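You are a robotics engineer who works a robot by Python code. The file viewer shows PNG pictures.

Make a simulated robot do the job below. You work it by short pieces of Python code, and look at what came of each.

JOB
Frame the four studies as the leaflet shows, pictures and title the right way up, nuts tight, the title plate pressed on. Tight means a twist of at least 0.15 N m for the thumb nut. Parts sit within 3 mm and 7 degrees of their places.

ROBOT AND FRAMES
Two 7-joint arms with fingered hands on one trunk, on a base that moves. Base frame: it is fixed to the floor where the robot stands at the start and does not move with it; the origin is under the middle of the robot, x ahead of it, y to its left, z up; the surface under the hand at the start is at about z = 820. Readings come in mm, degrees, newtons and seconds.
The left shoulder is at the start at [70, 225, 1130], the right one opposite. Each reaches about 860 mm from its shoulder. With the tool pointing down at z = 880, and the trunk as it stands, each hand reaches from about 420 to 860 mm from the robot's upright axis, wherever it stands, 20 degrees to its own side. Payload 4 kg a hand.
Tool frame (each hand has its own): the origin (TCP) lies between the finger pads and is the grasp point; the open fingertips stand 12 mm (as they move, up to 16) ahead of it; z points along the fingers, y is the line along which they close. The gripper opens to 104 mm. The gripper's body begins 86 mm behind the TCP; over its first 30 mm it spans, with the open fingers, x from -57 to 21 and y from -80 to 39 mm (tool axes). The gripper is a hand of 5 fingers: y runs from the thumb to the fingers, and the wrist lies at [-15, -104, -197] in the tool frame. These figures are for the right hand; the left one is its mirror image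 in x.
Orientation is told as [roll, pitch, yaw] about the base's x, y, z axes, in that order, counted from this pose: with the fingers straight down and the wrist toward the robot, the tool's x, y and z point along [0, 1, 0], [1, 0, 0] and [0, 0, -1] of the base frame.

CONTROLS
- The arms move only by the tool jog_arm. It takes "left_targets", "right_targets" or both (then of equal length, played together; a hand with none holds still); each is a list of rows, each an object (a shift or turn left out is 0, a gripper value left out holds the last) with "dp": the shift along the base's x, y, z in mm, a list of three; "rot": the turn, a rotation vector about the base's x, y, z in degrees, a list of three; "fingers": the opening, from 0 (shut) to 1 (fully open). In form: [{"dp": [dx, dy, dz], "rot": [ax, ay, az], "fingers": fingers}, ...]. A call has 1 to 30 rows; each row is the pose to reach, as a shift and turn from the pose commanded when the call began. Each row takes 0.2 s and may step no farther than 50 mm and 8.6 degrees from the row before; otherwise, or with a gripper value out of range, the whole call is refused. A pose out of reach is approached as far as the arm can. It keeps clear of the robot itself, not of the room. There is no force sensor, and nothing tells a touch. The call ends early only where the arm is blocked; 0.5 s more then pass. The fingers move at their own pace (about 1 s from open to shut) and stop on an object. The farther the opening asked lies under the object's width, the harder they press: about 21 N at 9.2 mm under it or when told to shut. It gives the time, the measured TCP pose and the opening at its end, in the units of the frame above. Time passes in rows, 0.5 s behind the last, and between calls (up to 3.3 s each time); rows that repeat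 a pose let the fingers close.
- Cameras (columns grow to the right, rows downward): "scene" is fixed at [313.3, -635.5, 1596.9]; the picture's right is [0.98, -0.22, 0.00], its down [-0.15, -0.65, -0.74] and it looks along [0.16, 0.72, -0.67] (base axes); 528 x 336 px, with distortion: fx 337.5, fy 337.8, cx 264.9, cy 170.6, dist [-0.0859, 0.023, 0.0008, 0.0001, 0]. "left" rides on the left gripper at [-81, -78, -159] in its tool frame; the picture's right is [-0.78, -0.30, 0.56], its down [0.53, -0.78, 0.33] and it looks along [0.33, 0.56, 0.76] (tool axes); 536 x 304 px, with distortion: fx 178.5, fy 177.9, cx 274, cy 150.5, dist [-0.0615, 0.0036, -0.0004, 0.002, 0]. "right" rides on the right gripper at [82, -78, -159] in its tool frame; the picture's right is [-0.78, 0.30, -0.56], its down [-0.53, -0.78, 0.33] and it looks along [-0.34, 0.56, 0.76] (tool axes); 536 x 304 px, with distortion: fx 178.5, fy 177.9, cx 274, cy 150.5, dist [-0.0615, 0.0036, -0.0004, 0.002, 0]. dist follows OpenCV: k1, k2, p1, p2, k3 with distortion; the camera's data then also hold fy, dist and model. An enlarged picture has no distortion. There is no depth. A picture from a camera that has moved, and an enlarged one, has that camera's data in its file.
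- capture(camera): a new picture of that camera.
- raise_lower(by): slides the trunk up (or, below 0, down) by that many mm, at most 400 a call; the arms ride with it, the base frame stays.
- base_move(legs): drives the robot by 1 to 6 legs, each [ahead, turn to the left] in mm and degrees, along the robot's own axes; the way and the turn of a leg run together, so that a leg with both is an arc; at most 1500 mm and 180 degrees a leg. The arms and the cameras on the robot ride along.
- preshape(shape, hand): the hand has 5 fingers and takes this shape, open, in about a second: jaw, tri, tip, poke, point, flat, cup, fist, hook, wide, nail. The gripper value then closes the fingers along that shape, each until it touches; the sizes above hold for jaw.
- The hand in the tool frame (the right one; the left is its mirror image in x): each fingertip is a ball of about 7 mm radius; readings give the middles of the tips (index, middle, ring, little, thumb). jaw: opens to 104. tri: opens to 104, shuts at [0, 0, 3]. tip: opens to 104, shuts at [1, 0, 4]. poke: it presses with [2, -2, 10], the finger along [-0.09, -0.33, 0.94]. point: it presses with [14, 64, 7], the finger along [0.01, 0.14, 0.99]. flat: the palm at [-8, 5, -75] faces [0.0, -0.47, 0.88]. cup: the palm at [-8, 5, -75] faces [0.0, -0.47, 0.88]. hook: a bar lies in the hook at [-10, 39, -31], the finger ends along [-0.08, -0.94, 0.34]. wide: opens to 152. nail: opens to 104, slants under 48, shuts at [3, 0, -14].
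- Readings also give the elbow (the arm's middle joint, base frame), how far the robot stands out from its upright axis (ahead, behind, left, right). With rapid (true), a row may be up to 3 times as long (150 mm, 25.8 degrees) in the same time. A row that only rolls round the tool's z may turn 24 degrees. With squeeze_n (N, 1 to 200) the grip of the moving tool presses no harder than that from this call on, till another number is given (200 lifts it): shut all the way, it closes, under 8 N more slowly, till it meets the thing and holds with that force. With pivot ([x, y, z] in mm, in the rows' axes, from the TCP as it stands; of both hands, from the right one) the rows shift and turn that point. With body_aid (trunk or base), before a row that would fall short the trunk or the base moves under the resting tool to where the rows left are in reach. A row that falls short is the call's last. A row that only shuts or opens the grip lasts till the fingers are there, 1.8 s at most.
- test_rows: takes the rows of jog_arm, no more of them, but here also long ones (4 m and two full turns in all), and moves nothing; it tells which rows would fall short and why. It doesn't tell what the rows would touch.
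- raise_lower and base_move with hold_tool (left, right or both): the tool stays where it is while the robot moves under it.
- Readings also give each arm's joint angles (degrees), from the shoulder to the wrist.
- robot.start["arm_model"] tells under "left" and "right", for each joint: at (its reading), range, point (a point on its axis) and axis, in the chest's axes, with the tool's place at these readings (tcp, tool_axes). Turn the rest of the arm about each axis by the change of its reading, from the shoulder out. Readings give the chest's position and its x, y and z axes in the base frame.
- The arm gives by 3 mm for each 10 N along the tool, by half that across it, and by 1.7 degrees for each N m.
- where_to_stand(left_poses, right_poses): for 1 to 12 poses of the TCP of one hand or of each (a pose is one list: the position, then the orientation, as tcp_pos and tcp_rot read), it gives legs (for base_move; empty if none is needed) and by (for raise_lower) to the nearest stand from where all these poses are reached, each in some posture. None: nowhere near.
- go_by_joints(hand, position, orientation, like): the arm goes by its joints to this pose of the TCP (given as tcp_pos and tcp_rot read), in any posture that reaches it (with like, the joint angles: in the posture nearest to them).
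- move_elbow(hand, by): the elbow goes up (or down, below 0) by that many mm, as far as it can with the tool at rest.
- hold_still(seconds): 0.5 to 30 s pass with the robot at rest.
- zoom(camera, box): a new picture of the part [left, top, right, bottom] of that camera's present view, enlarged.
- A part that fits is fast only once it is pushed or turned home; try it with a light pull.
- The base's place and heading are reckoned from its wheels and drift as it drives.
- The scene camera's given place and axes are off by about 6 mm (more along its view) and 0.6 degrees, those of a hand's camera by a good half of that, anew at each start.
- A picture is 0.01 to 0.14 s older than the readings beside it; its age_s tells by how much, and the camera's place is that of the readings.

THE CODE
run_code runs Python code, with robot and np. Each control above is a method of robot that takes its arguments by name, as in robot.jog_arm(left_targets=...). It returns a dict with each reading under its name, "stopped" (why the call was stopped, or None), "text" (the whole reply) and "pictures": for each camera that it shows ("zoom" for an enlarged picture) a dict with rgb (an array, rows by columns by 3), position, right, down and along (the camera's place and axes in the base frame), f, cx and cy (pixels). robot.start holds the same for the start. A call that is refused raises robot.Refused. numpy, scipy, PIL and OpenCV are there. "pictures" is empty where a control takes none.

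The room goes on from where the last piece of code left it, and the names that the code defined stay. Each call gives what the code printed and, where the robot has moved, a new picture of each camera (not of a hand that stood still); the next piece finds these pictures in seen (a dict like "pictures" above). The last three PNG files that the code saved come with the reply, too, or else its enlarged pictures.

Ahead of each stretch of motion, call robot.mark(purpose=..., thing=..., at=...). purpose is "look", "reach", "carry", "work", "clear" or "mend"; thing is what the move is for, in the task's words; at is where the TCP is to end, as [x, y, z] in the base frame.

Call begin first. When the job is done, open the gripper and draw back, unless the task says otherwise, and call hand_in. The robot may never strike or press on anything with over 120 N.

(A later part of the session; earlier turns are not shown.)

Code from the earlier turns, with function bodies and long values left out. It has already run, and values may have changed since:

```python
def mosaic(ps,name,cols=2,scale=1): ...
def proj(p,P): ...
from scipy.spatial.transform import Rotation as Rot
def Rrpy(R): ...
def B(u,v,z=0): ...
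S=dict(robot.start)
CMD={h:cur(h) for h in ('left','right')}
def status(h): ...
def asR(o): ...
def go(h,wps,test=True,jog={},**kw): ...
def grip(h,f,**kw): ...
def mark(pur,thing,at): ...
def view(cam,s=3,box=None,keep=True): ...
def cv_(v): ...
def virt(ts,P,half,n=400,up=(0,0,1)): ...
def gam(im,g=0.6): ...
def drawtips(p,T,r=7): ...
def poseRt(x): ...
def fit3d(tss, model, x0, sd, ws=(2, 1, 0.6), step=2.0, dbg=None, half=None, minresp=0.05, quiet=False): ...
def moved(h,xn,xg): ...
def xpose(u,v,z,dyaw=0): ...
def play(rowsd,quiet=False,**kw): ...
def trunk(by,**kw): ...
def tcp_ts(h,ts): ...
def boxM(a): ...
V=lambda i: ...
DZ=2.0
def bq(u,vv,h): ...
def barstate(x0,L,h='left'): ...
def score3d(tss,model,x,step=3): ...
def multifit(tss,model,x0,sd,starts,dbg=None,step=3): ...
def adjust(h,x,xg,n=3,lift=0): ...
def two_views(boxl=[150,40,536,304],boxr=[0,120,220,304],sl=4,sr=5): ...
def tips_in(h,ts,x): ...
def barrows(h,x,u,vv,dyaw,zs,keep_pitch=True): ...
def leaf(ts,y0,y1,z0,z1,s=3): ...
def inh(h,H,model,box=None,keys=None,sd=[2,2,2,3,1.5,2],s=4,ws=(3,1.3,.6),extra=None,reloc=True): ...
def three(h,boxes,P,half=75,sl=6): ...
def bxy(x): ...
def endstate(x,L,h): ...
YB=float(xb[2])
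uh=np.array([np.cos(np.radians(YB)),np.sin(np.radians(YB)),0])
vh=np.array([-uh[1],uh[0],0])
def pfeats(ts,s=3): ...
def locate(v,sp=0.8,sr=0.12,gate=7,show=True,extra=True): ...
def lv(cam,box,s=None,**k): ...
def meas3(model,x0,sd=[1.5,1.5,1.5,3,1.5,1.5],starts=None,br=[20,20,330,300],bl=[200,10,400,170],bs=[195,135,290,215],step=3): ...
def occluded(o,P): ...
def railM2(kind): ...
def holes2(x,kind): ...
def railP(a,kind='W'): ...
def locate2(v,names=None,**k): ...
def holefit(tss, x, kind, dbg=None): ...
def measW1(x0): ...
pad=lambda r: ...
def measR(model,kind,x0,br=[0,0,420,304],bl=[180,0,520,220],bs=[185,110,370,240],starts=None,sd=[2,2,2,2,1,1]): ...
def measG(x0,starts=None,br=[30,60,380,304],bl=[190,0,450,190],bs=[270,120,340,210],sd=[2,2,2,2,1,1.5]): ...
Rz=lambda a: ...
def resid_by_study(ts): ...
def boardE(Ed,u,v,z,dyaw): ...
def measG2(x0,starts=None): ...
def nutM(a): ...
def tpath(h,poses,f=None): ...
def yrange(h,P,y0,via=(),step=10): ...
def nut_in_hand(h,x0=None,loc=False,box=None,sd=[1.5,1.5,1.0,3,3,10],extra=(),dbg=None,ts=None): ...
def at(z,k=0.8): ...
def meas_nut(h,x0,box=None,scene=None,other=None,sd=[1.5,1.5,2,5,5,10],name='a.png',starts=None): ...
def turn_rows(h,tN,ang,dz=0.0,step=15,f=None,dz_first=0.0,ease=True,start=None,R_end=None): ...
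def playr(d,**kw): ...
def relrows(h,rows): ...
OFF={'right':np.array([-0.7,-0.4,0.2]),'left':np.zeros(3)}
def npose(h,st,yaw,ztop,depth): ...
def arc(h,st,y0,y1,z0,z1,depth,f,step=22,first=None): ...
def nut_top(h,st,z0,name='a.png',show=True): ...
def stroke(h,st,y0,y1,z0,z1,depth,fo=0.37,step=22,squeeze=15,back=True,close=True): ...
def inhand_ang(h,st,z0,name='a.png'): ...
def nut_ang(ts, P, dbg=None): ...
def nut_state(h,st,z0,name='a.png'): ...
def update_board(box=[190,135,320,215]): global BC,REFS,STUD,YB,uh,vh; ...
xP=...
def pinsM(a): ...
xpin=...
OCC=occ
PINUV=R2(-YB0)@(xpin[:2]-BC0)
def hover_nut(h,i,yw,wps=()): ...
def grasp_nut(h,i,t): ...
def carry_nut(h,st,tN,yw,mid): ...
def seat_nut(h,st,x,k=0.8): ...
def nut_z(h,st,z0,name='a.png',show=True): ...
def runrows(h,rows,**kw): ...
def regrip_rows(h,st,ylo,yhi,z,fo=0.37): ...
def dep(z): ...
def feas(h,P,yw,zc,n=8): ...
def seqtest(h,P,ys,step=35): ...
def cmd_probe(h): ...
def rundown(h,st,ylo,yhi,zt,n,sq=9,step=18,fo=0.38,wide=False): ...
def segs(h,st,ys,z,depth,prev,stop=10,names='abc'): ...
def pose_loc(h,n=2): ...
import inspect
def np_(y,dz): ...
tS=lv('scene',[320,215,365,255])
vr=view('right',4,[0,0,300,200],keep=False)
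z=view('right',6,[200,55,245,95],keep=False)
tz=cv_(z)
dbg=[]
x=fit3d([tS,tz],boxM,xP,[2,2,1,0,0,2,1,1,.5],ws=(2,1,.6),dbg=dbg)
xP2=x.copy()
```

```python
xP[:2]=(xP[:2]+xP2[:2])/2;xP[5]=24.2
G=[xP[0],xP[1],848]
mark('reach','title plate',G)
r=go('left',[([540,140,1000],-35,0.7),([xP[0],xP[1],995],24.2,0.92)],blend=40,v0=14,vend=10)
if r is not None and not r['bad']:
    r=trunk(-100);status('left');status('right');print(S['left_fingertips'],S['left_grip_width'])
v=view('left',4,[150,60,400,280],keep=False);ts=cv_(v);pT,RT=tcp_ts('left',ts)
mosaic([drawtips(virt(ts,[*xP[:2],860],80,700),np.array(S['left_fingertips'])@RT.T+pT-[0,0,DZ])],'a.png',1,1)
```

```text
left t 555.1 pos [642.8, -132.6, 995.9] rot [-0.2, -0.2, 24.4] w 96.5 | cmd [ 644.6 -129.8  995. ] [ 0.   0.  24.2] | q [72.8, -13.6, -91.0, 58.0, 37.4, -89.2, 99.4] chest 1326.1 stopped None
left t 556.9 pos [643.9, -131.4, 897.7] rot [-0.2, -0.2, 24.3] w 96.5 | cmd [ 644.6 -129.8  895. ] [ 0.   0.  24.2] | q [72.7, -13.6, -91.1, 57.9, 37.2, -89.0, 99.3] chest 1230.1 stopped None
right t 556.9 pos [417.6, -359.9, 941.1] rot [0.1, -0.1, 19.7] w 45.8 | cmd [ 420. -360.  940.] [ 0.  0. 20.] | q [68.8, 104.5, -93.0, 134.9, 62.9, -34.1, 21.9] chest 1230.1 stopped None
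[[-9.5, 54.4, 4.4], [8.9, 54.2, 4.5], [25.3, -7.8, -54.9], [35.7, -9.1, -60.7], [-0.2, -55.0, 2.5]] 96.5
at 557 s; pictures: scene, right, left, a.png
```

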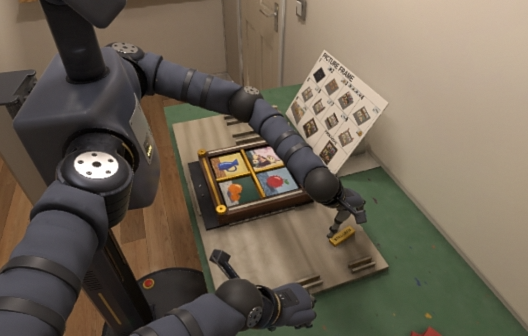

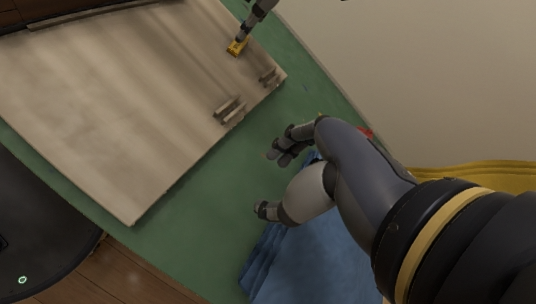

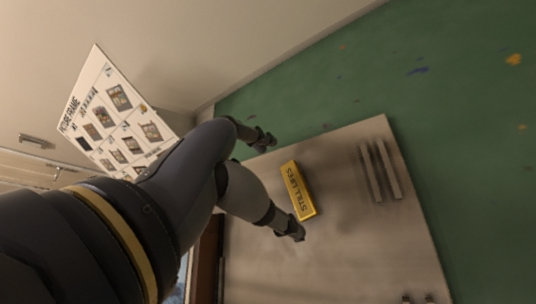

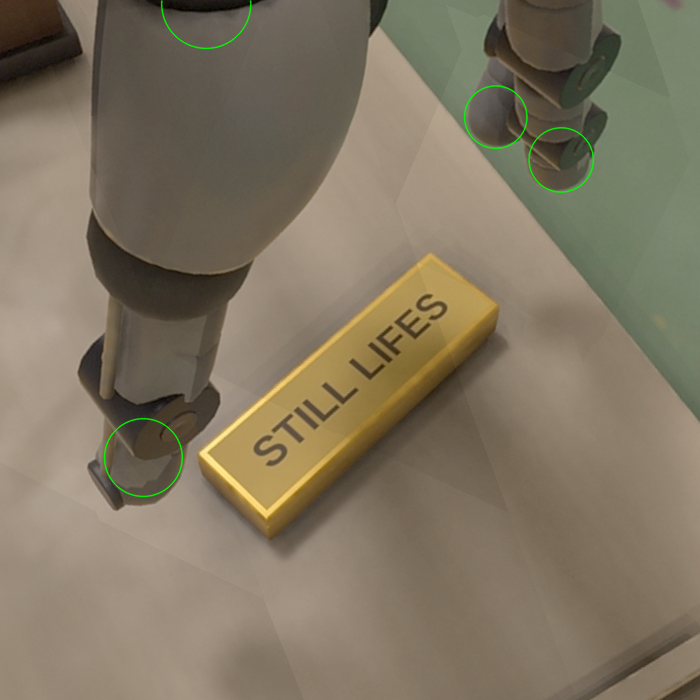

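```python
PD=np.array([79.15,23.3,11.95]);PM=boxM(PD)
def plate_meas(h,x0,sd,box=[200,110,380,260],loc=None,extra=(),name='a.png',starts=None):
    z=view(h,6,box,keep=False)
    if loc is not None:
        v=view(h,4,loc,keep=False);locate(v);z['e']=v.get('e',0)
    ts=cv_(z);dbg=[]
    x=fit3d([ts]+list(extra),lambda a:PM,x0[:6],sd,ws=(3,1.5,.6),step=2,dbg=dbg)
    pT,RT=tcp_ts(h,ts);t=RT.T@(x[:3]+[0,0,DZ]-pT);Rr=RT.T@poseRt(x)[0]
    print('plate in tool',t.round(2),'long axis',np.degrees(Rr[:,0][[0,2]]).round(2),'normal',np.degrees(Rr[:2,2]).round(2),'cmd-act',(CMD[h][0]-pT).round(2),'act',pT.round(1),np.round(Rrpy(RT),2))
    dbg.append(drawtips(gam(virt(ts,x[:3],60,530)['rgb']) if False else virt(ts,x[:3],60,530),np.array(S[h+'_fingertips'])@RT.T+pT-[0,0,DZ]));mosaic(dbg,name,3,0.8)
    return x,t,Rr,pT,RT
tS=lv('scene',[320,215,365,255])
xa,t,Rr,pT,RT=plate_meas('left',xP,[3,3,2,.5,.5,3],box=[255,145,335,235],loc=[200,100,536,304],extra=[tS])
```

```text
locate: few matches 0
fit [ 645.07 -128.96  847.75   -0.52   -0.14   24.05] sd [0.06 0.13 0.23 0.34 0.17 0.11] inl [(74, 210), (189, 210)]
plate in tool [ 3.08  1.47 46.95] long axis [-0.16 -0.08] normal [ 0.3  -0.08] cmd-act [-0.29  2.4  -1.71] act [ 644.9 -132.2  896.7] [-0.22 -0.06 24.22]
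at 557 s; pictures: a.png
```

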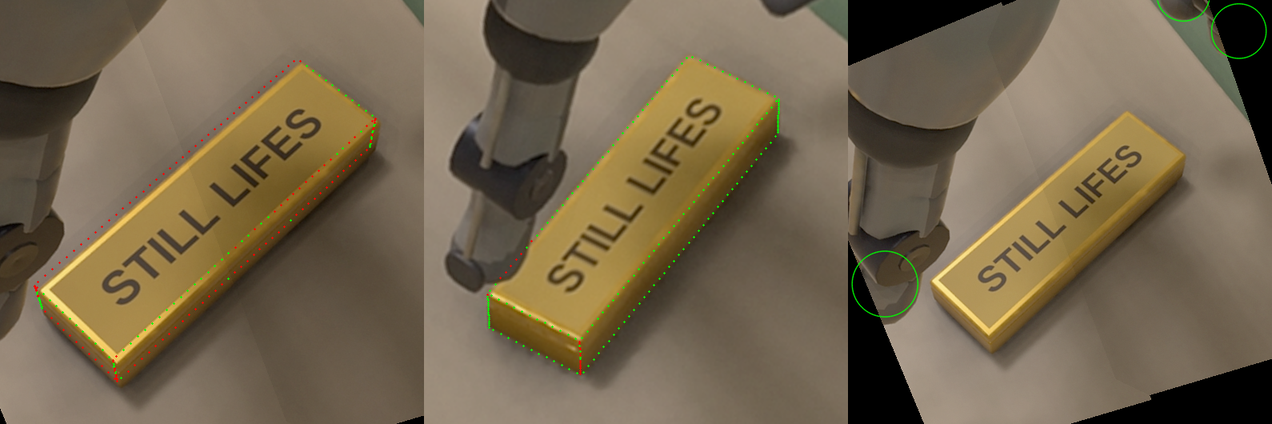

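```python
xa,t,Rr,pT,RT=plate_meas('left',xP+[0,-1.5,0,0,0,0,0,0,0],[3,3,3,.3,.3,3],box=[255,145,335,235])
```

```text
fit [ 645.15 -131.26  849.35   -0.13   -0.02   24.13] sd [0.06 0.14 0.31 0.25 0.26 0.1 ] inl [(150, 210)]
plate in tool [ 0.95  0.6  45.36] long axis [-0.08  0.04] normal [-0.09  0.04] cmd-act [-0.29  2.4  -1.71] act [ 644.9 -132.2  896.7] [-0.22 -0.06 24.22]
at 557 s; pictures: a.png
```

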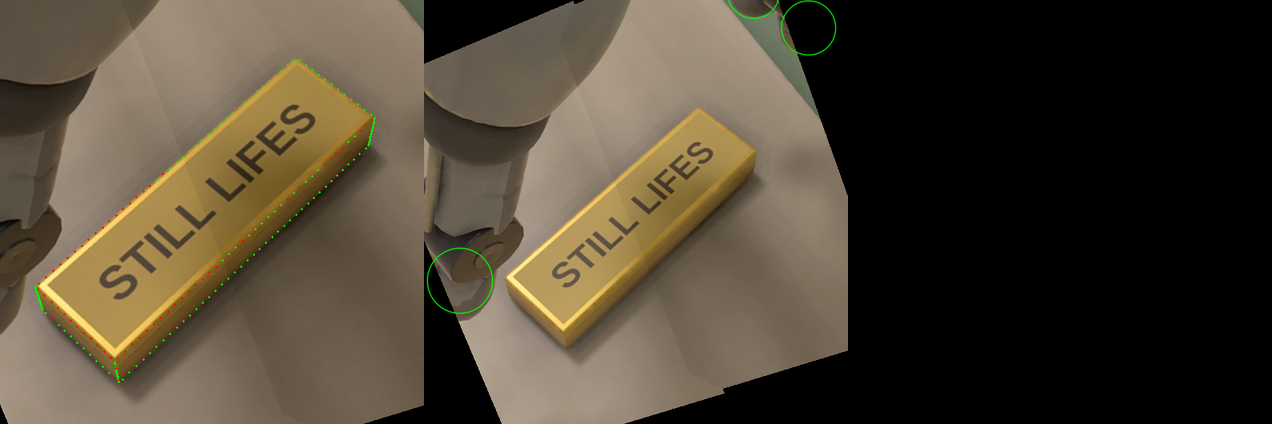

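```python
P0,R0c=CMD['left'];G=P0+R0c@[1.4,1.0,46.0-1.6]
mark('reach','title plate',G)
r=go('left',[(G,None,0.88)],v0=12,vend=4)
print(S['left_fingertips'])
xa,t,Rr,pT,RT=plate_meas('left',xa,[3,3,3,.3,.3,3],box=[225,130,320,225])
```

```text
left t 557.9 pos [645.4, -129.2, 853.2] rot [-0.1, 0.0, 24.2] w 93.0 | cmd [ 644.9 -128.1  850.6] [ 0.   0.  24.2] | q [68.3, -14.7, -93.0, 53.2, 34.2, -84.4, 99.8] chest 1230.0 stopped None
[[-9.1, 52.1, 4.9], [9.9, 51.2, 3.3], [25.0, -6.6, -56.5], [36.1, -7.4, -62.2], [0.1, -52.2, 3.6]]
fit [ 645.11 -131.46  849.39    0.05   -0.2    24.08] sd [0.08 0.19 0.33 0.27 0.23 0.11] inl [(140, 210)]
plate in tool [-0.83 -0.46  0.53] long axis [-0.25 -0.16] normal [-0.24 -0.16] cmd-act [-0.26  2.38 -1.32] act [ 645.2 -130.5  851.9] [-0.19 -0.04 24.33]
at 558 s; pictures: scene, left, a.png
```

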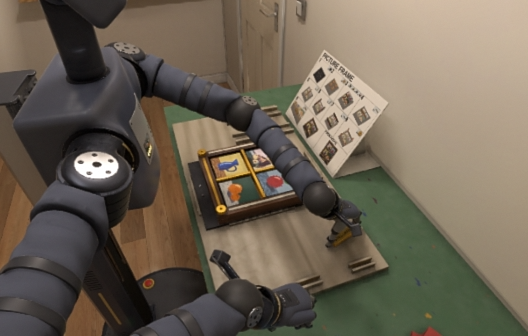

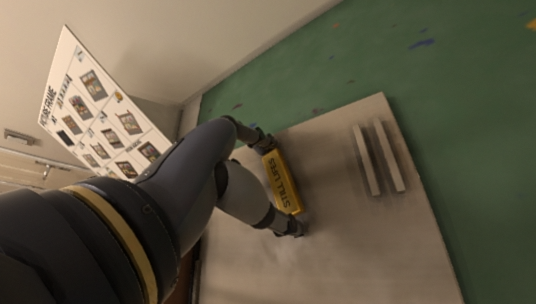

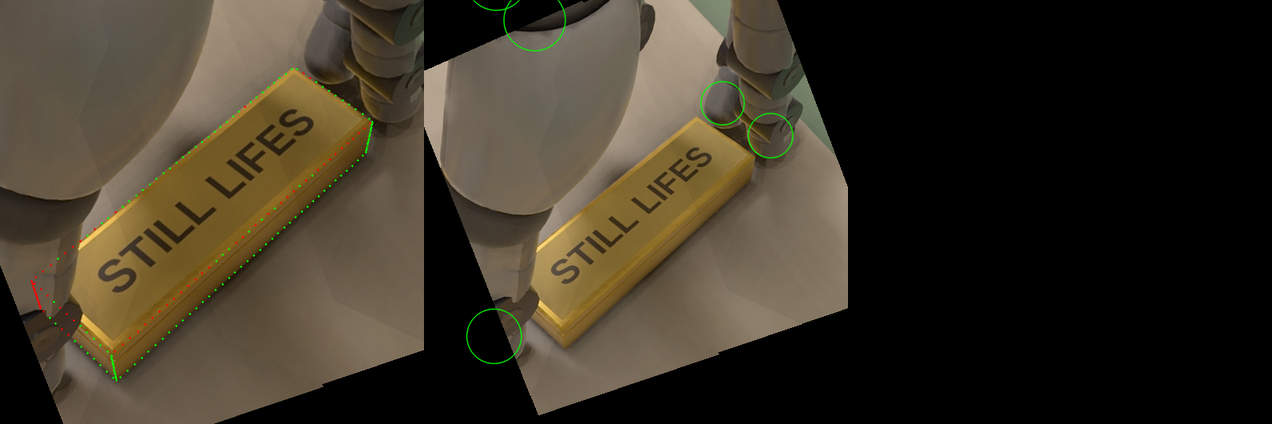

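```python
P0,R0c=CMD['left'];G=P0+R0c@[-0.5,0,1.2]
mark('reach','title plate',G)
play({'left':[(G,R0c,0.84),(G,R0c,0)]},squeeze_n=15)
print(S['left_fingertips'])
xa,t,Rr,pT,RT=plate_meas('left',xa,[3,3,1,.5,.5,3],box=[225,130,320,225])
```

```text
left t 559.4 pos [645.5, -128.8, 852.8] rot [0.0, -0.2, 24.4] w 84.2 | cmd [ 645.1 -128.6  849.4] [ 0.   0.  24.2] | q [68.2, -14.8, -93.0, 53.0, 34.1, -84.3, 99.8] chest 1230.0 stopped None
[[-7.5, 47.4, 6.2], [9.5, 46.7, 4.3], [24.9, -7.4, -59.5], [35.5, -6.9, -66.6], [-0.2, -43.2, 4.2]]
fit [ 646.74 -129.86  849.69    0.37   -0.78   24.92] sd [0.11 0.22 0.38 0.42 0.33 0.14] inl [(119, 210)]
plate in tool [-0.6   0.86  0.23] long axis [ 0.58 -0.71] normal [-0.53 -0.7 ] cmd-act [-0.57  1.07 -2.52] act [ 645.7 -129.7  851.9] [-0.15 -0.07 24.35]
at 559 s; pictures: scene, left, a.png
```

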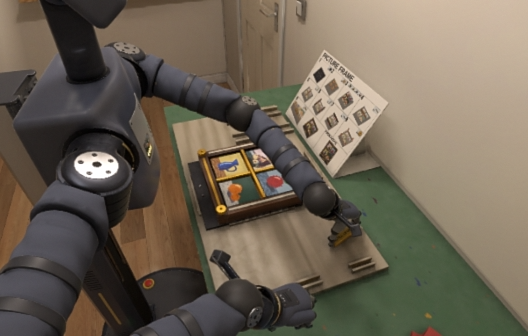

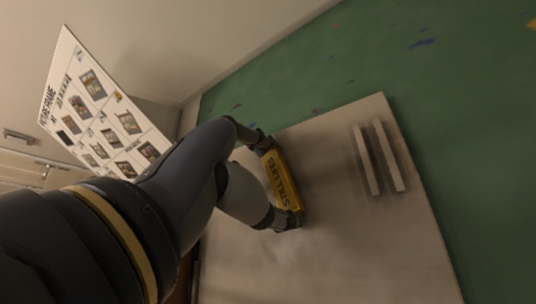

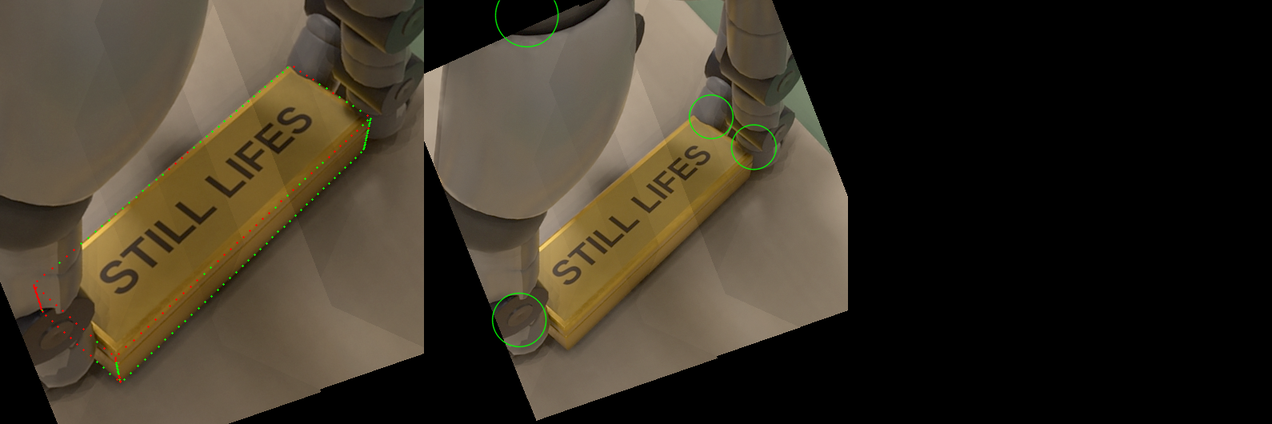

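```python
r=robot.capture(camera='left');print({k:v for k,v in r.items() if k.startswith('left')});print(r['text'][:700])
v=view('left',6,[225,130,320,235],keep=False);ts=cv_(v);pT,RT=tcp_ts('left',ts)
tS=lv('scene',[320,215,365,255]);z=view('right',6,[215,25,260,70],keep=False);tz=cv_(z)
e1=pT+RT@[0,42,4]-[0,0,DZ];e2=pT+RT@[0,-42,4]-[0,0,DZ]
mosaic([gam(virt(ts,e1,25,450)['rgb']),gam(virt(ts,e2,25,450)['rgb']),gam(virt(tS,xa[:3],60,450)['rgb']),gam(virt(tz,xa[:3],40,450)['rgb'])],'a.png',2,1)
```

```text
{}
taken
at 559 s; pictures: a.png
```

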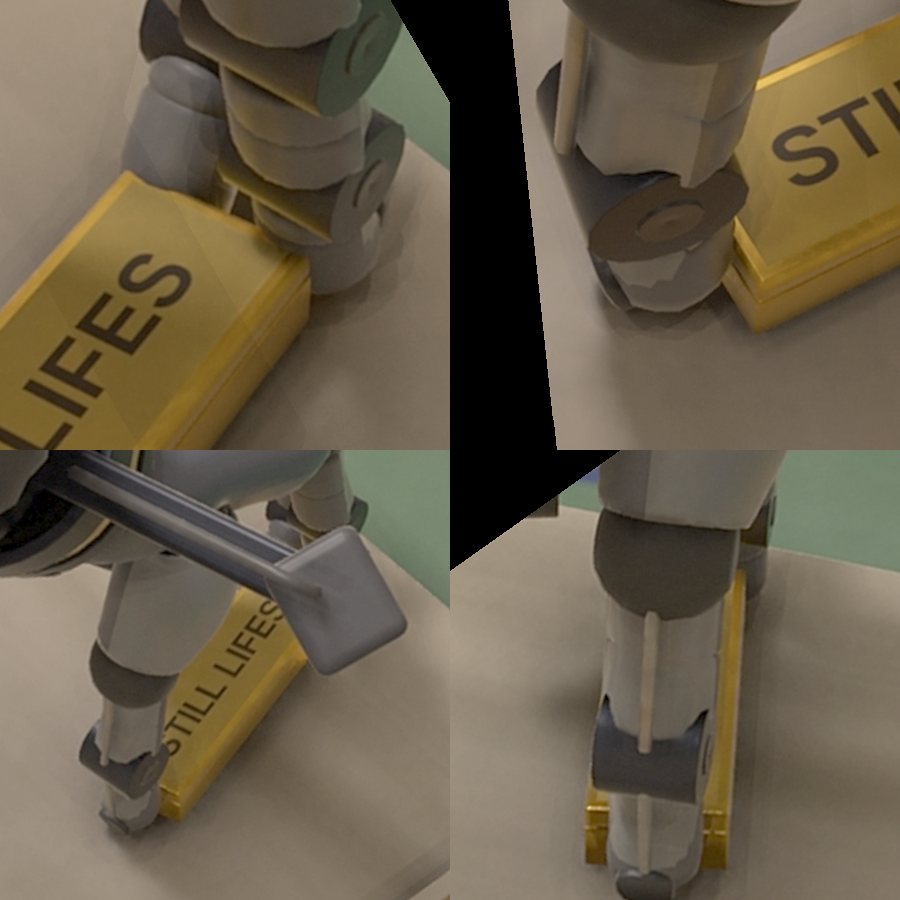

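```python
P0,R0c=CMD['left']
mark('carry','title plate',B(-167,0,870))
play({'left':[(P0+[0,0,4],R0c,0),(P0+[0,0,11],R0c,0),(P0+[0,0,20],R0c,0)]})
print(S['left_fingertips'])
xb,t,Rr,pT,RT=plate_meas('left',xa+[0,0,18,0,0,0],[3,3,2,2,2,3],box=[225,130,320,225])
```

```text
left t 560.5 pos [645.6, -130.2, 871.7] rot [0.0, -0.1, 24.4] w 82.9 | cmd [ 645.1 -128.6  869.4] [ 0.   0.  24.2] | q [69.8, -14.2, -91.6, 55.2, 34.8, -86.6, 99.2] chest 1230.0 stopped None
[[-9.3, 47.7, 6.3], [9.5, 46.7, 4.3], [25.0, -5.3, -65.2], [37.7, -4.9, -70.5], [0.1, -43.0, 4.1]]
fit [ 646.01 -130.81  869.86    6.59    1.3    25.15] sd [0.15 0.32 0.58 0.28 0.43 0.18] inl [(125, 210)]
plate in tool [-1.47  1.38 -0.5 ] long axis [0.89 1.35] normal [-6.66  1.44] cmd-act [ 0.98  1.43 -1.96] act [ 644.1 -130.   871.4] [-0.1  -0.05 24.26]
at 560 s; pictures: scene, left, a.png
```

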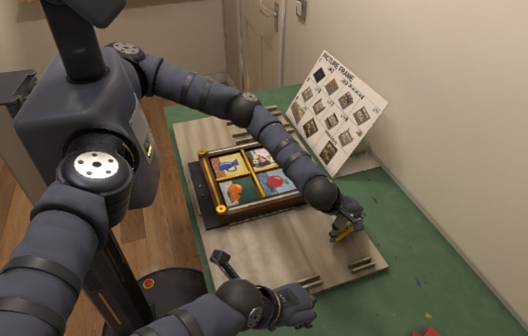

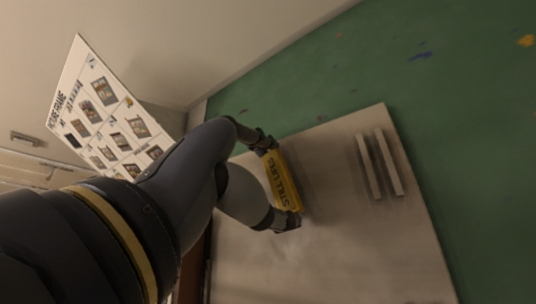

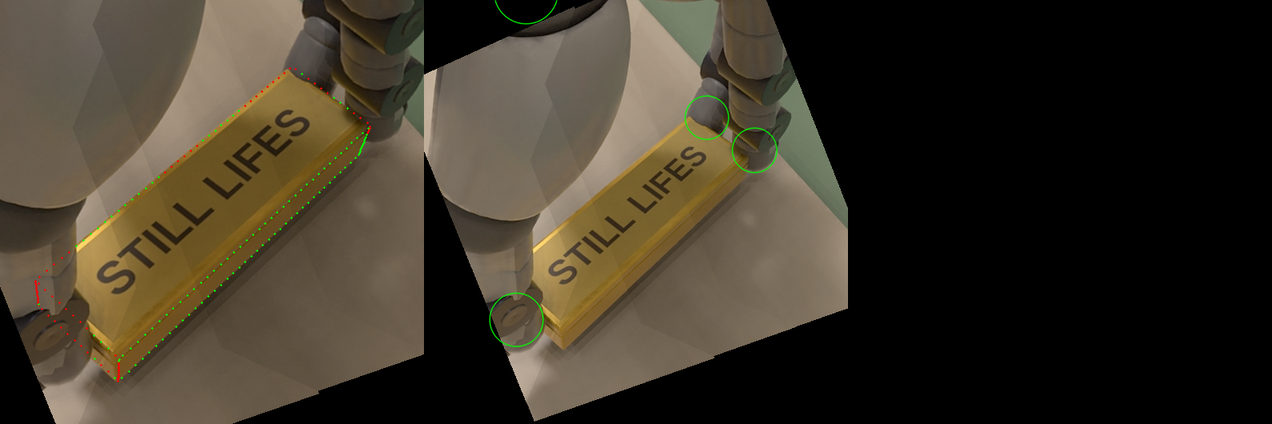

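```python
r=trunk(100);status('left')
yw=YB-90-0.9
PH=B(-167.05,0.2,912)-asR(yw)@[-0.1,1.4,0]+OFF['left'];print(PH,OFF)
mark('carry','title plate',PH)
r=go('left',[([450,20,972],-30,0),(PH+[0,0,50],yw,0),(PH,yw,0)],blend=30,v0=12,vend=8,v=42,w=7)
print(S['left_fingertips'])
```

```text
left t 562.3 pos [645.5, -128.7, 970.2] rot [-0.2, -0.2, 24.2] w 82.9 | cmd [ 645.1 -128.6  969.4] [ 0.   0.  24.2] | q [70.6, -14.2, -92.7, 55.4, 36.1, -86.3, 99.8] chest 1325.2 stopped None
[277.98218268 122.39304177 911.5       ] {'right': array([-0.5, -0.1,  0. ]), 'left': array([ 0.2,  0. , -0.5])}
TEST left hand would fall short: row 15, 16, 17 (row 15: joint 4 at its end (1 is at the shoulder); short by 6.0 mm and 1.0 degrees; another posture of the arm reaches the last pose; with body_aid the robot looks for a place from which the rows are in reach)
left fingertips at the last pose, as now bent (base frame): [[274.0, 73.0, 907.0], [292.0, 77.0, 909.0], [303.0, 128.0, 979.0], [314.0, 131.0, 984.0], [273.0, 164.0, 909.0]]
[[-9.3, 47.7, 6.3], [9.5, 46.7, 4.3], [24.7, -3.4, -66.0], [37.7, -4.9, -70.5], [0.1, -43.0, 4.1]]
at 562 s; pictures: scene, right, left
```

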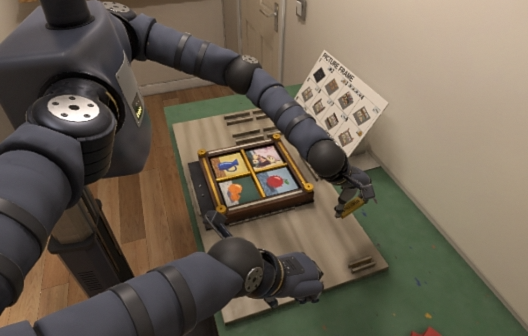

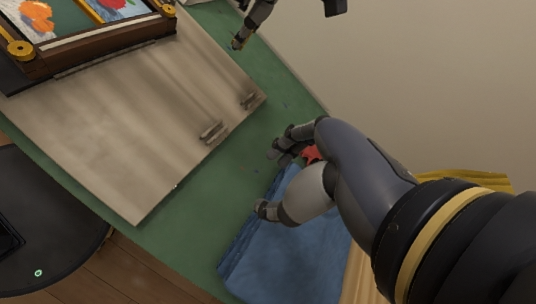

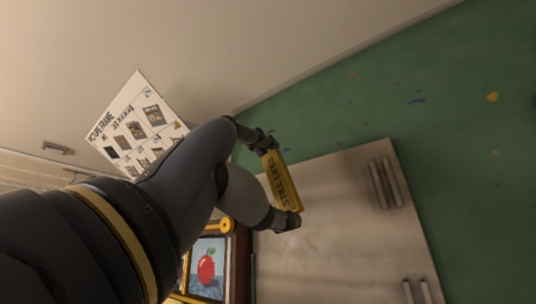

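```python
print(S['trunk travel left (down, up)'])
for zh in (925,915,905):
    print(zh,tpath('left',[([450,20,945],-30),([340,95,zh+8],-70),([*PH[:2],zh],yw),([*PH[:2],880],yw),([*PH[:2],855],yw)]))
for zc in (1325,1350,1380):
    print(zc,[feas('left',[*PH[:2],z_],yw,zc) for z_ in (950,920,890,858)])
xb2,t,Rr,pT,RT=plate_meas('left',xb+[0,0,100,0,0,0],[3,3,2,3,3,3],box=[225,130,320,225],loc=[150,150,536,304],extra=[lv('scene',[325,190,370,225])])
```

```text
[-822.0, 118.0]
925 (None, None)
915 (None, None)
905 (None, None)
1325 [None, 4, 9, 14]
1350 [3, 8, 13, 19]
1380 [8, 13, 19, 25]
locate left 368 inl 334 med 0.10 e [-0.91  1.48 -0.27 -0.02  0.01  0.05]
fit [ 645.76 -132.02  968.89    7.09    0.74   24.83] sd [0.11 0.18 0.28 0.27 0.24 0.1 ] inl [(145, 210), (143, 210)]
plate in tool [-2.01  0.09 -1.86] long axis [0.63 0.86] normal [-7.12  0.93] cmd-act [0.27 1.63 0.38] act [ 644.9 -130.2  969. ] [-0.06 -0.11 24.2 ]
at 562 s; pictures: scene, a.png
```

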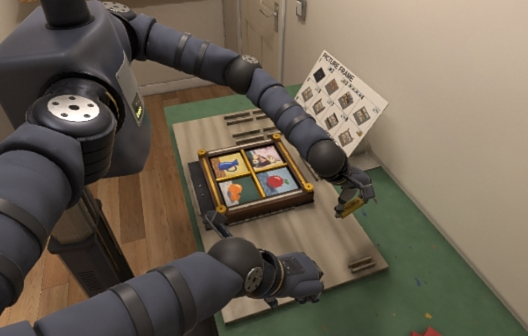

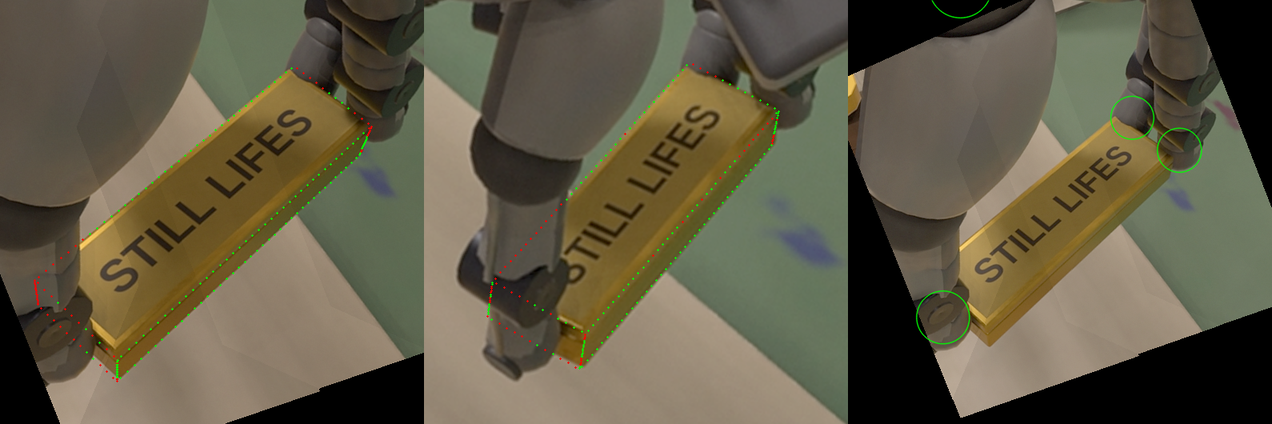

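```python
yw=YB-90-0.7
PH=B(-167.05,0.2,900)-asR(yw)@[-0.6,0.1,0]+OFF['left']+[-1.5,0,0]
mark('carry','title plate',PH)
r=go('left',[([450,20,945],-30,0),([335,98,930],-72,0),(PH+[0,0,22],yw,0),(PH,yw,0)],blend=20,v0=12,vend=7,v=42,w=7)
print(S['left_fingertips'])
```

```text
left t 566.2 pos [276.4, 120.1, 900.4] rot [-0.3, 0.0, -83.4] w 82.4 | cmd [277.1 121.2 899.5] [  0.    0.  -83.5] | q [65.9, 59.5, -126.7, 136.8, 21.7, -29.5, 20.8] chest 1325.6 stopped None
[[-9.3, 47.7, 6.3], [9.5, 46.7, 4.3], [24.7, -3.4, -66.0], [37.7, -4.9, -70.5], [0.1, -43.0, 4.1]]
at 566 s; pictures: scene, left
```

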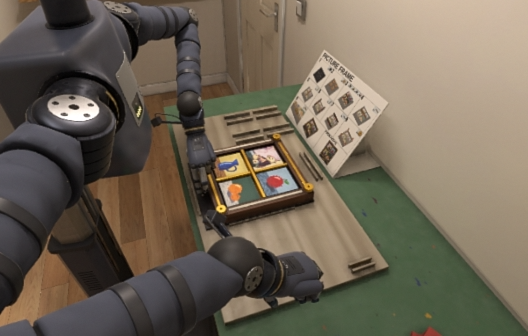

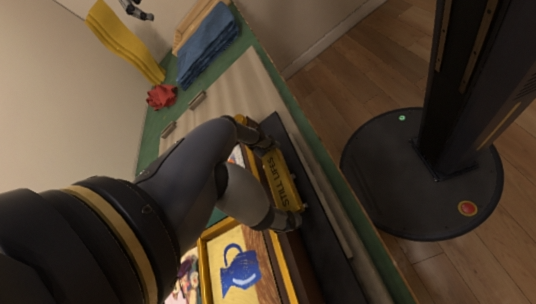

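```python
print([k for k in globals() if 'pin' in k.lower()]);
vL=view('left',4,[130,60,400,304],keep=False);tL=locate(vL)
z=view('left',6,[235,120,335,240],keep=False);z['e']=vL['e'];tz=cv_(z)
tS=lv('scene',[175,150,225,215])
pc=B(-167.05,0.2,851)
mosaic([gam(virt(tz,pc+[0,0,20],60,700)['rgb']),gam(virt(tS,pc+[0,0,25],60,700)['rgb'])],'a.png',2,1)
```

```text
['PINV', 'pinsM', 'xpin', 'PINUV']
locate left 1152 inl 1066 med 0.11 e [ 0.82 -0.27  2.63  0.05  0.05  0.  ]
at 566 s; pictures: a.png
```

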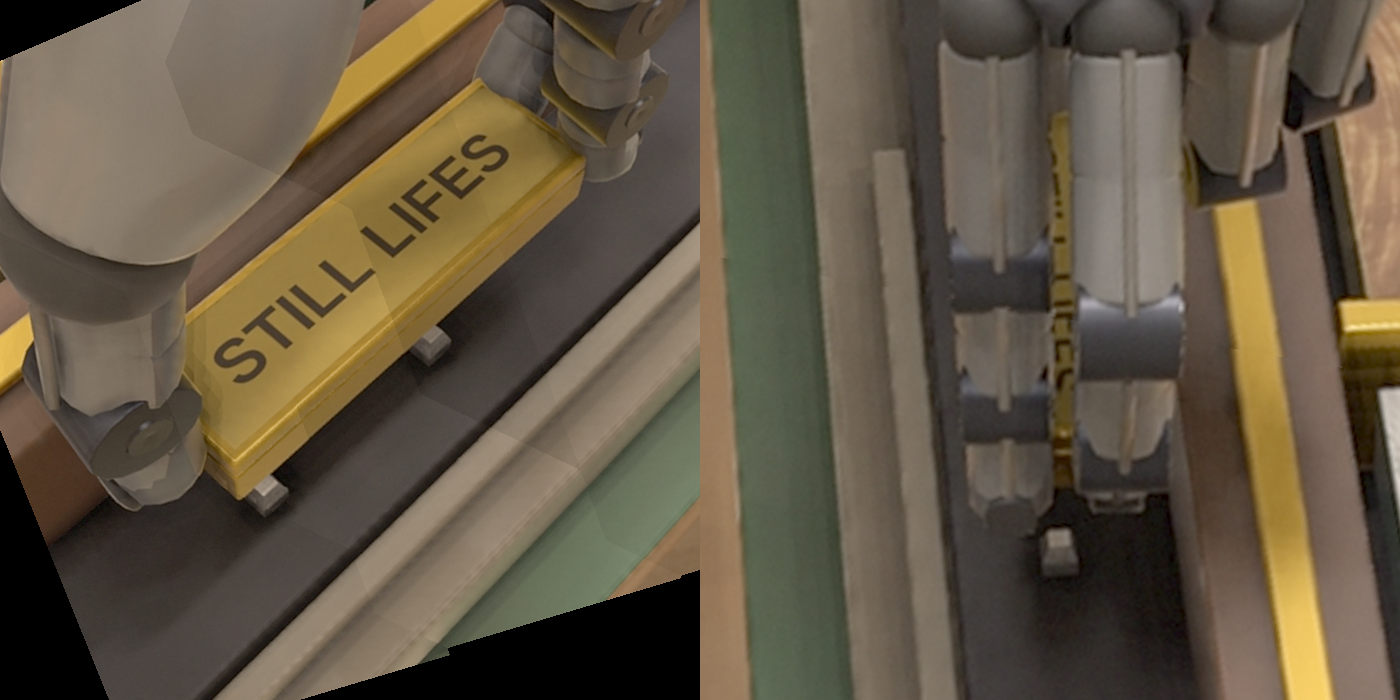

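```python
print(xpin, OCC if 'OCC' in globals() else None)
dbg=[]
x0=np.r_[B(*PINUV,846.0),0,0,YB]
PINM=pinsM(xpin[6:11])
xq=fit3d([tz,tS],lambda a:PINM,x0,[1,1,.2,0,0,.3],ws=(1.0,.5),step=0.7,dbg=dbg,half=35);print('pins',bxy(xq).round(2))
xq1=fit3d([tz],lambda a:PINM,x0,[1,1,.05,0,0,.3],ws=(1.0,.5),step=0.7);print('pins L only',bxy(xq1).round(2))
pT,RT=tcp_ts('left',tz)
tP=np.array([-2.01,0.09,-1.86]);RrP=Rr.copy()
def plate_from_tool(pT,RT,tP=None,Rr_=None):
    Rw=RT@Rr_;c=pT+RT@tP-[0,0,DZ]
    return c,Rw
c,Rw=plate_from_tool(pT,RT,tP,RrP)
print('pred top',bxy(np.r_[c,0,0,0]).round(2),'bottom',bxy(np.r_[c-12*Rw[:,2],0,0,0]).round(2),'yaw',np.degrees(np.arctan2(Rw[1,0],Rw[0,0]))-YB+90, 'cmd-act',CMD['left'][0]-pT)
mosaic(dbg,'a.png',2,1.2)
```

```text
[276.79968938 121.19205627 845.97658446   0.           0.           7.44148013  43.97524104   6.09026734   3.83002245   2.97355262   5.79572479] [(array([  9.2,   9.2, 846. ]), array([110.8, 110.8, 873. ])), (array([   9.2, -110.8,  846. ]), array([110.8,  -9.2, 873. ])), (array([-110.8,    9.2,  846. ]), array([ -9.2, 110.8, 873. ])), (array([-110.8, -110.8,  846. ]), array([ -9.2,  -9.2, 873. ])), (array([  -3.6, -117. ,  846. ]), array([  3.9, 117. , 880.4])), (array([  6.2,  -3.5, 846. ]), array([118. ,   3.8, 880. ])), (array([-117.2,   -3.5,  846. ]), array([ -5.4,   3.8, 880. ])), (array([-118. ,  119.5,  846. ]), array([118.5, 147. , 879.6])), (array([-118.4, -146. ,  846. ]), array([ 117.6, -118.3,  879.3])), (array([ 119.5, -146. ,  846. ]), array([147. , 147.5, 879.5])), (array([-147.4, -146. ,  846. ]), array([-119.6,  147.3,  879.5]))]
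fit [277.61 121.21 846.1    0.     0.     7.28] sd [0.03 0.03 0.06 0.06] inl [(363, 498), (343, 500)]
pins [-167.24    0.45  846.1     0.      0.      0.09]
fit [277.68 121.17 845.98   0.     0.     7.24] sd [0.03 0.03 0.05 0.06] inl [(361, 498)]
pins L only [-167.18    0.4   845.98    0.      0.      0.06]
pred top [-169.64   -1.99  899.29    0.      0.     -7.19] bottom [-168.2    -1.83  887.37    0.      0.     -7.19] yaw 0.04617601312737918 cmd-act [-0.40015935  2.34973893  0.08284954]
at 566 s; pictures: a.png
```

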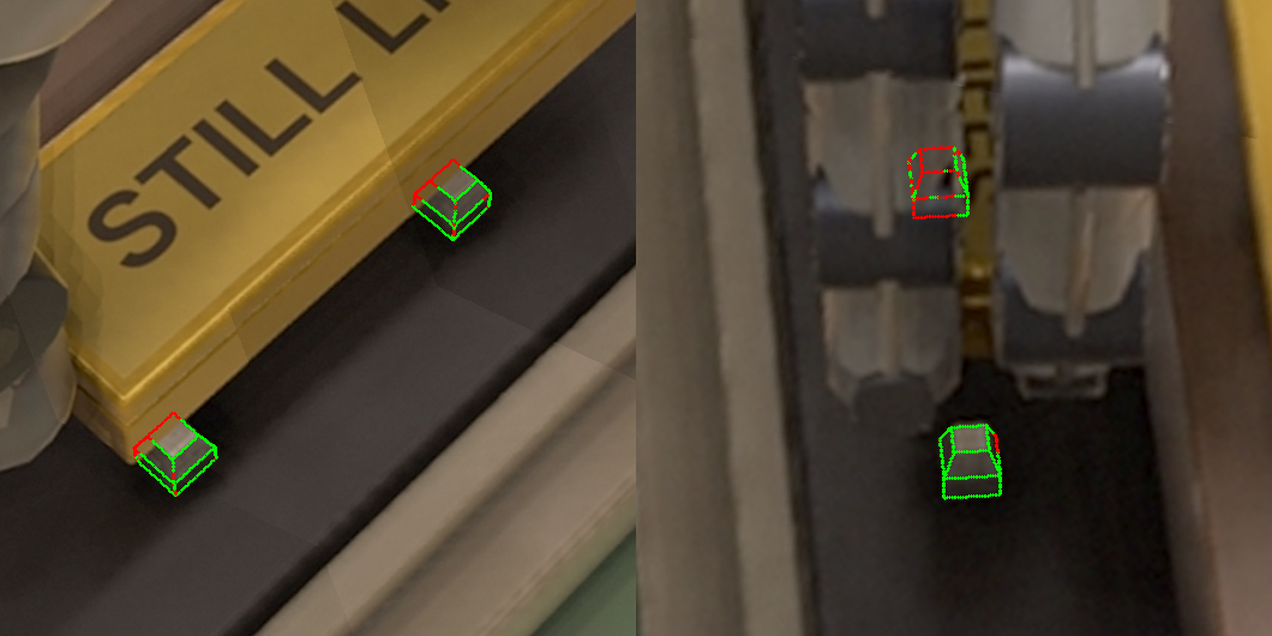

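```python
dbg=[]
x0=np.r_[c,Rot.from_matrix(Rw).as_euler('xyz',degrees=True)]
xs=fit3d([tz],lambda a:PM,x0,[2,2,2,2,2,2],ws=(2,1,.5),step=1.5,dbg=dbg);print(bxy(xs).round(2),(RT.T@(xs[:3]+[0,0,DZ]-pT)).round(2))
ray=xs[:3]-tz[0]['position'];ray/=np.linalg.norm(ray);print('ray uvz',ray@uh,ray@vh,ray[2])
Rs,ts_=poseRt(xs)
endc=ts_+Rs@[PD[0]/2,0,-6]
ims=[]
tS6=[lv('scene',[180,165,220,200]) for _ in range(1)][0]
vv=virt(tS6,endc,14,560);im=gam(vv['rgb']).copy()
import cv2
for d,col in((-1.5,(255,0,0)),(0,(0,255,0)),(1.5,(0,128,255))):
    im2=im.copy()
    C=[ts_+ray*d+Rs@[PD[0]/2,sy*PD[1]/2,-zz] for sy,zz in((-1,0),(1,0),(1,PD[2]),(-1,PD[2]))]
    px=proj(vv,np.array(C))[0]
    cv2.polylines(im2,[np.int32(px*16)],True,col,1,cv2.LINE_AA,4);ims.append(im2)
mosaic(ims+[dbg[0]],'a.png',2,1)
```

```text
fit [274.54 119.28 901.13   7.38   1.3  -82.42] sd [0.15 0.14 0.31 0.24 0.33 0.14] inl [(187, 279)]
[-170.54   -1.08  901.13    7.38    1.3   -89.61] [-2.93 -0.81 -3.7 ]
ray uvz 0.3884929403017288 -0.4267002538165094 -0.816700758373986
at 566 s; pictures: a.png
```

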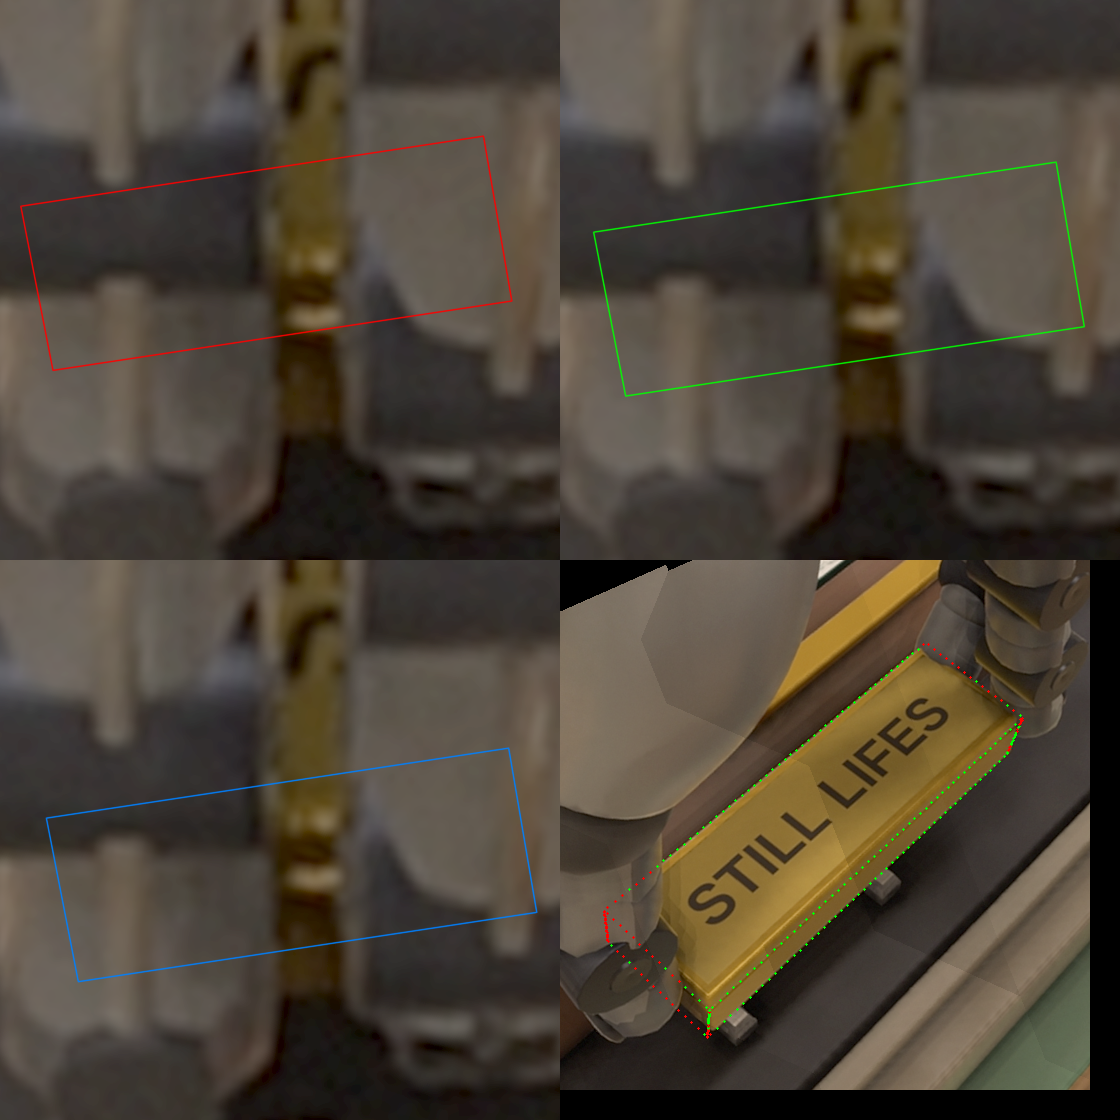

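```python
xs2=xs.copy();xs2[:3]+=ray*4.4;xs2[3]=7.2;xs2[4]=1.1;xs2[5]=-82.55
tP=RT.T@(xs2[:3]+[0,0,DZ]-pT);RrP=RT.T@poseRt(xs2)[0];print(tP)
PU,PV=-167.2,0.42
def plate_goal(zb,roll=7.2,du=0,dv=0):
    xg=np.r_[0,0,0,roll,0,YB+0.06-90];Rg=poseRt(xg)[0];xg[:3]=B(PU+du,PV+dv,zb)+PD[2]*Rg[:,2];return xg
rows=[(*moved('left',xs2,plate_goal(z_,du=du)),0) for z_,du in ((881,-0.8),(872,-0.8),(863,-0.6),(857,-0.2),(855,0))]
print(rows[-1][0],Rrpy(rows[-1][1]))
mark('carry','title plate',rows[-1][0])
print(runrows('left',rows));status('left');print(S['left_fingertips'])
def plate_look(x0,name='a.png',ds=(-1.5,0,1.5)):
    vL=view('left',4,[130,60,400,304],keep=False);tL=locate(vL)
    z=view('left',6,[235,120,335,240],keep=False);z['e']=vL['e'];tz=cv_(z);pT,RT=tcp_ts('left',tz);dbg=[]
    if x0 is None:
        x0=np.r_[pT+RT@tP-[0,0,DZ],Rot.from_matrix(RT@RrP).as_euler('xyz',degrees=True)]
    xs=fit3d([tz],lambda a:PM,x0,[.5,.5,.5,2,2,2],ws=(2,1,.5),step=1.5,dbg=dbg)
    ray=xs[:3]-tz[0]['position'];ray/=np.linalg.norm(ray);Rs,ts_=poseRt(xs)
    print('top',bxy(xs).round(2),'bottom',bxy(np.r_[ts_-PD[2]*Rs[:,2],0,0,0])[:3].round(2),'tool',(RT.T@(xs[:3]+[0,0,DZ]-pT)).round(2),'cmd-act',(CMD['left'][0]-pT).round(2))
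    tS6=lv('scene',[175,160,225,210]);vv=virt(tS6,ts_+Rs@[PD[0]/2,0,-6],24,530);im=gam(vv['rgb']).copy()
    C=[ts_+Rs@[PD[0]/2,sy*PD[1]/2,-zz] for sy,zz in((-1,0),(1,0),(1,PD[2]),(-1,PD[2]))]
    cv2.polylines(im,[np.int32(proj(vv,np.array(C))[0]*16)],True,(0,255,0),1,cv2.LINE_AA,4)
    mosaic([im,dbg[0],gam(virt(tz,ts_-[0,0,8],55,530)['rgb'])],name,3,1);return xs,ray,pT,RT
xs,ray,pT,RT=plate_look(None)
```

```text
[-1.18351557  1.04497872 -0.11061526]
[276.83658842 124.55912174 868.75420338] [  0.01849512  -1.09984452 -83.71674443]
True
left t 567.6 pos [277.0, 124.1, 869.9] rot [-0.3, -1.0, -83.4] w 82.4 | cmd [276.8 124.6 868.8] [  0.   -1.1 -83.7] | q [60.6, 58.8, -125.3, 131.5, 17.7, -25.4, 21.2] chest 1325.7 stopped None
[[-9.3, 47.7, 6.3], [9.5, 46.7, 4.3], [24.7, -3.4, -66.0], [37.7, -4.9, -70.5], [0.1, -43.0, 4.1]]
locate left 640 inl 606 med 0.08 e [ 1.39  1.19  0.47  0.01  0.01 -0.15]
fit [275.37 121.36 868.09   6.97  -0.5  -82.75] sd [0.17 0.14 0.37 0.24 0.34 0.13] inl [(156, 279)]
top [-169.45    0.87  868.09    6.97   -0.5   -89.94] bottom [-168.      0.77  856.23] tool [-1.59  0.92 -0.4 ] cmd-act [-0.    2.11 -0.91]
at 568 s; pictures: scene, left, a.png
```

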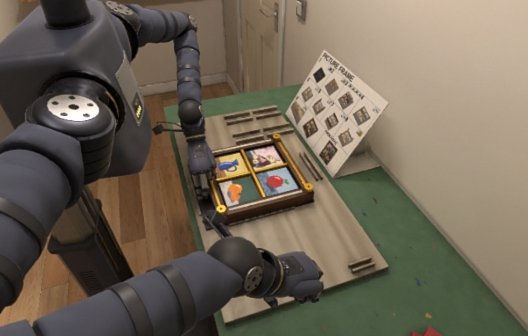

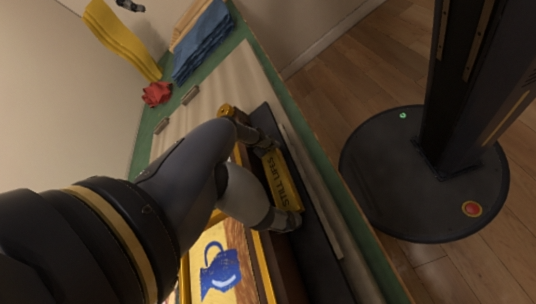

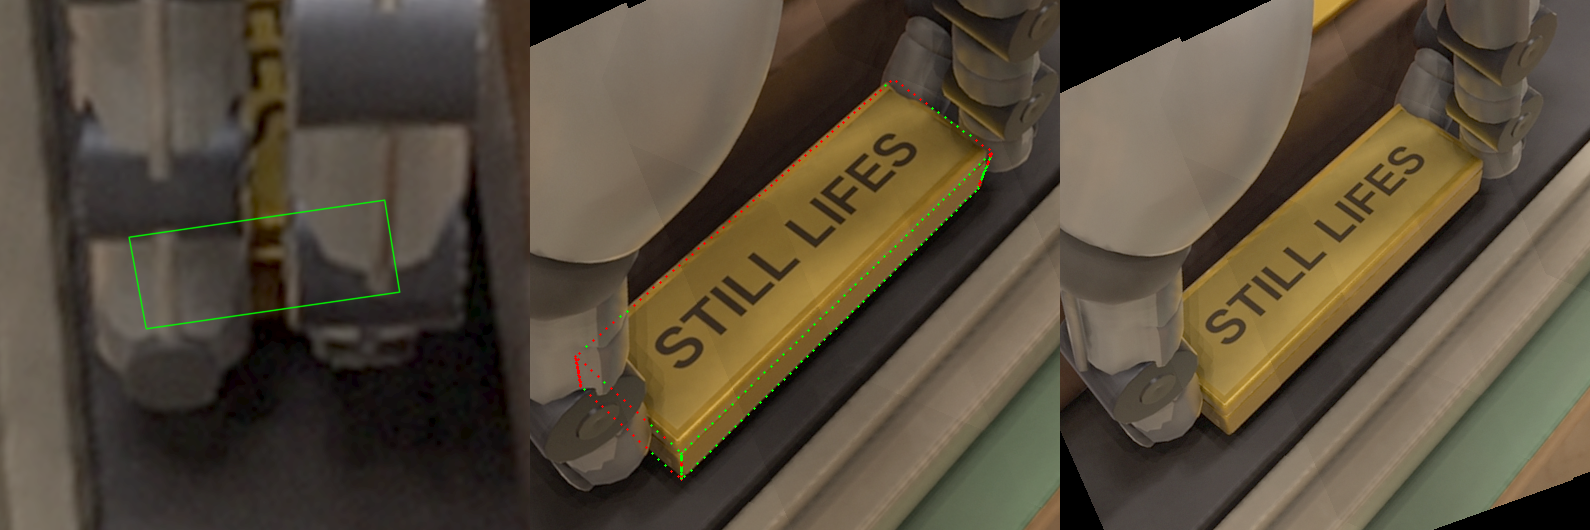

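```python
xs2=xs.copy();xs2[:3]+=ray*0.4;xs2[4]=-0.2
rows=[(*moved('left',xs2,plate_goal(z_,roll=7.0,du=du)),0) for z_,du in ((854,0),(852,0),(850,0.1),(848,0.2))]
mark('carry','title plate',rows[-1][0])
print(runrows('left',rows));status('left');print(S['left_fingertips'])
xs,ray,pT,RT=plate_look(None)
```

```text
True
left t 568.6 pos [277.4, 123.9, 862.6] rot [-0.2, -1.0, -83.4] w 82.4 | cmd [277.7 124.4 860.9] [  0.   -0.9 -83.7] | q [59.5, 58.2, -124.9, 130.1, 17.1, -24.7, 21.4] chest 1325.7 stopped None
[[-9.3, 47.7, 6.3], [9.5, 46.7, 4.3], [24.7, -3.4, -66.0], [37.7, -4.9, -70.5], [0.1, -43.0, 4.1]]
locate left 605 inl 575 med 0.07 e [ 0.16 -0.23 -0.19  0.03 -0.09 -0.02]
fit [276.57 121.27 860.87   7.32  -0.46 -82.65] sd [0.17 0.15 0.37 0.29 0.34 0.13] inl [(140, 279)]
top [-168.27    0.63  860.87    7.32   -0.46  -89.84] bottom [-166.75    0.54  849.02] tool [-1.65  0.98 -0.5 ] cmd-act [-0.39  1.96 -1.49]
at 569 s; pictures: scene, left, a.png
```

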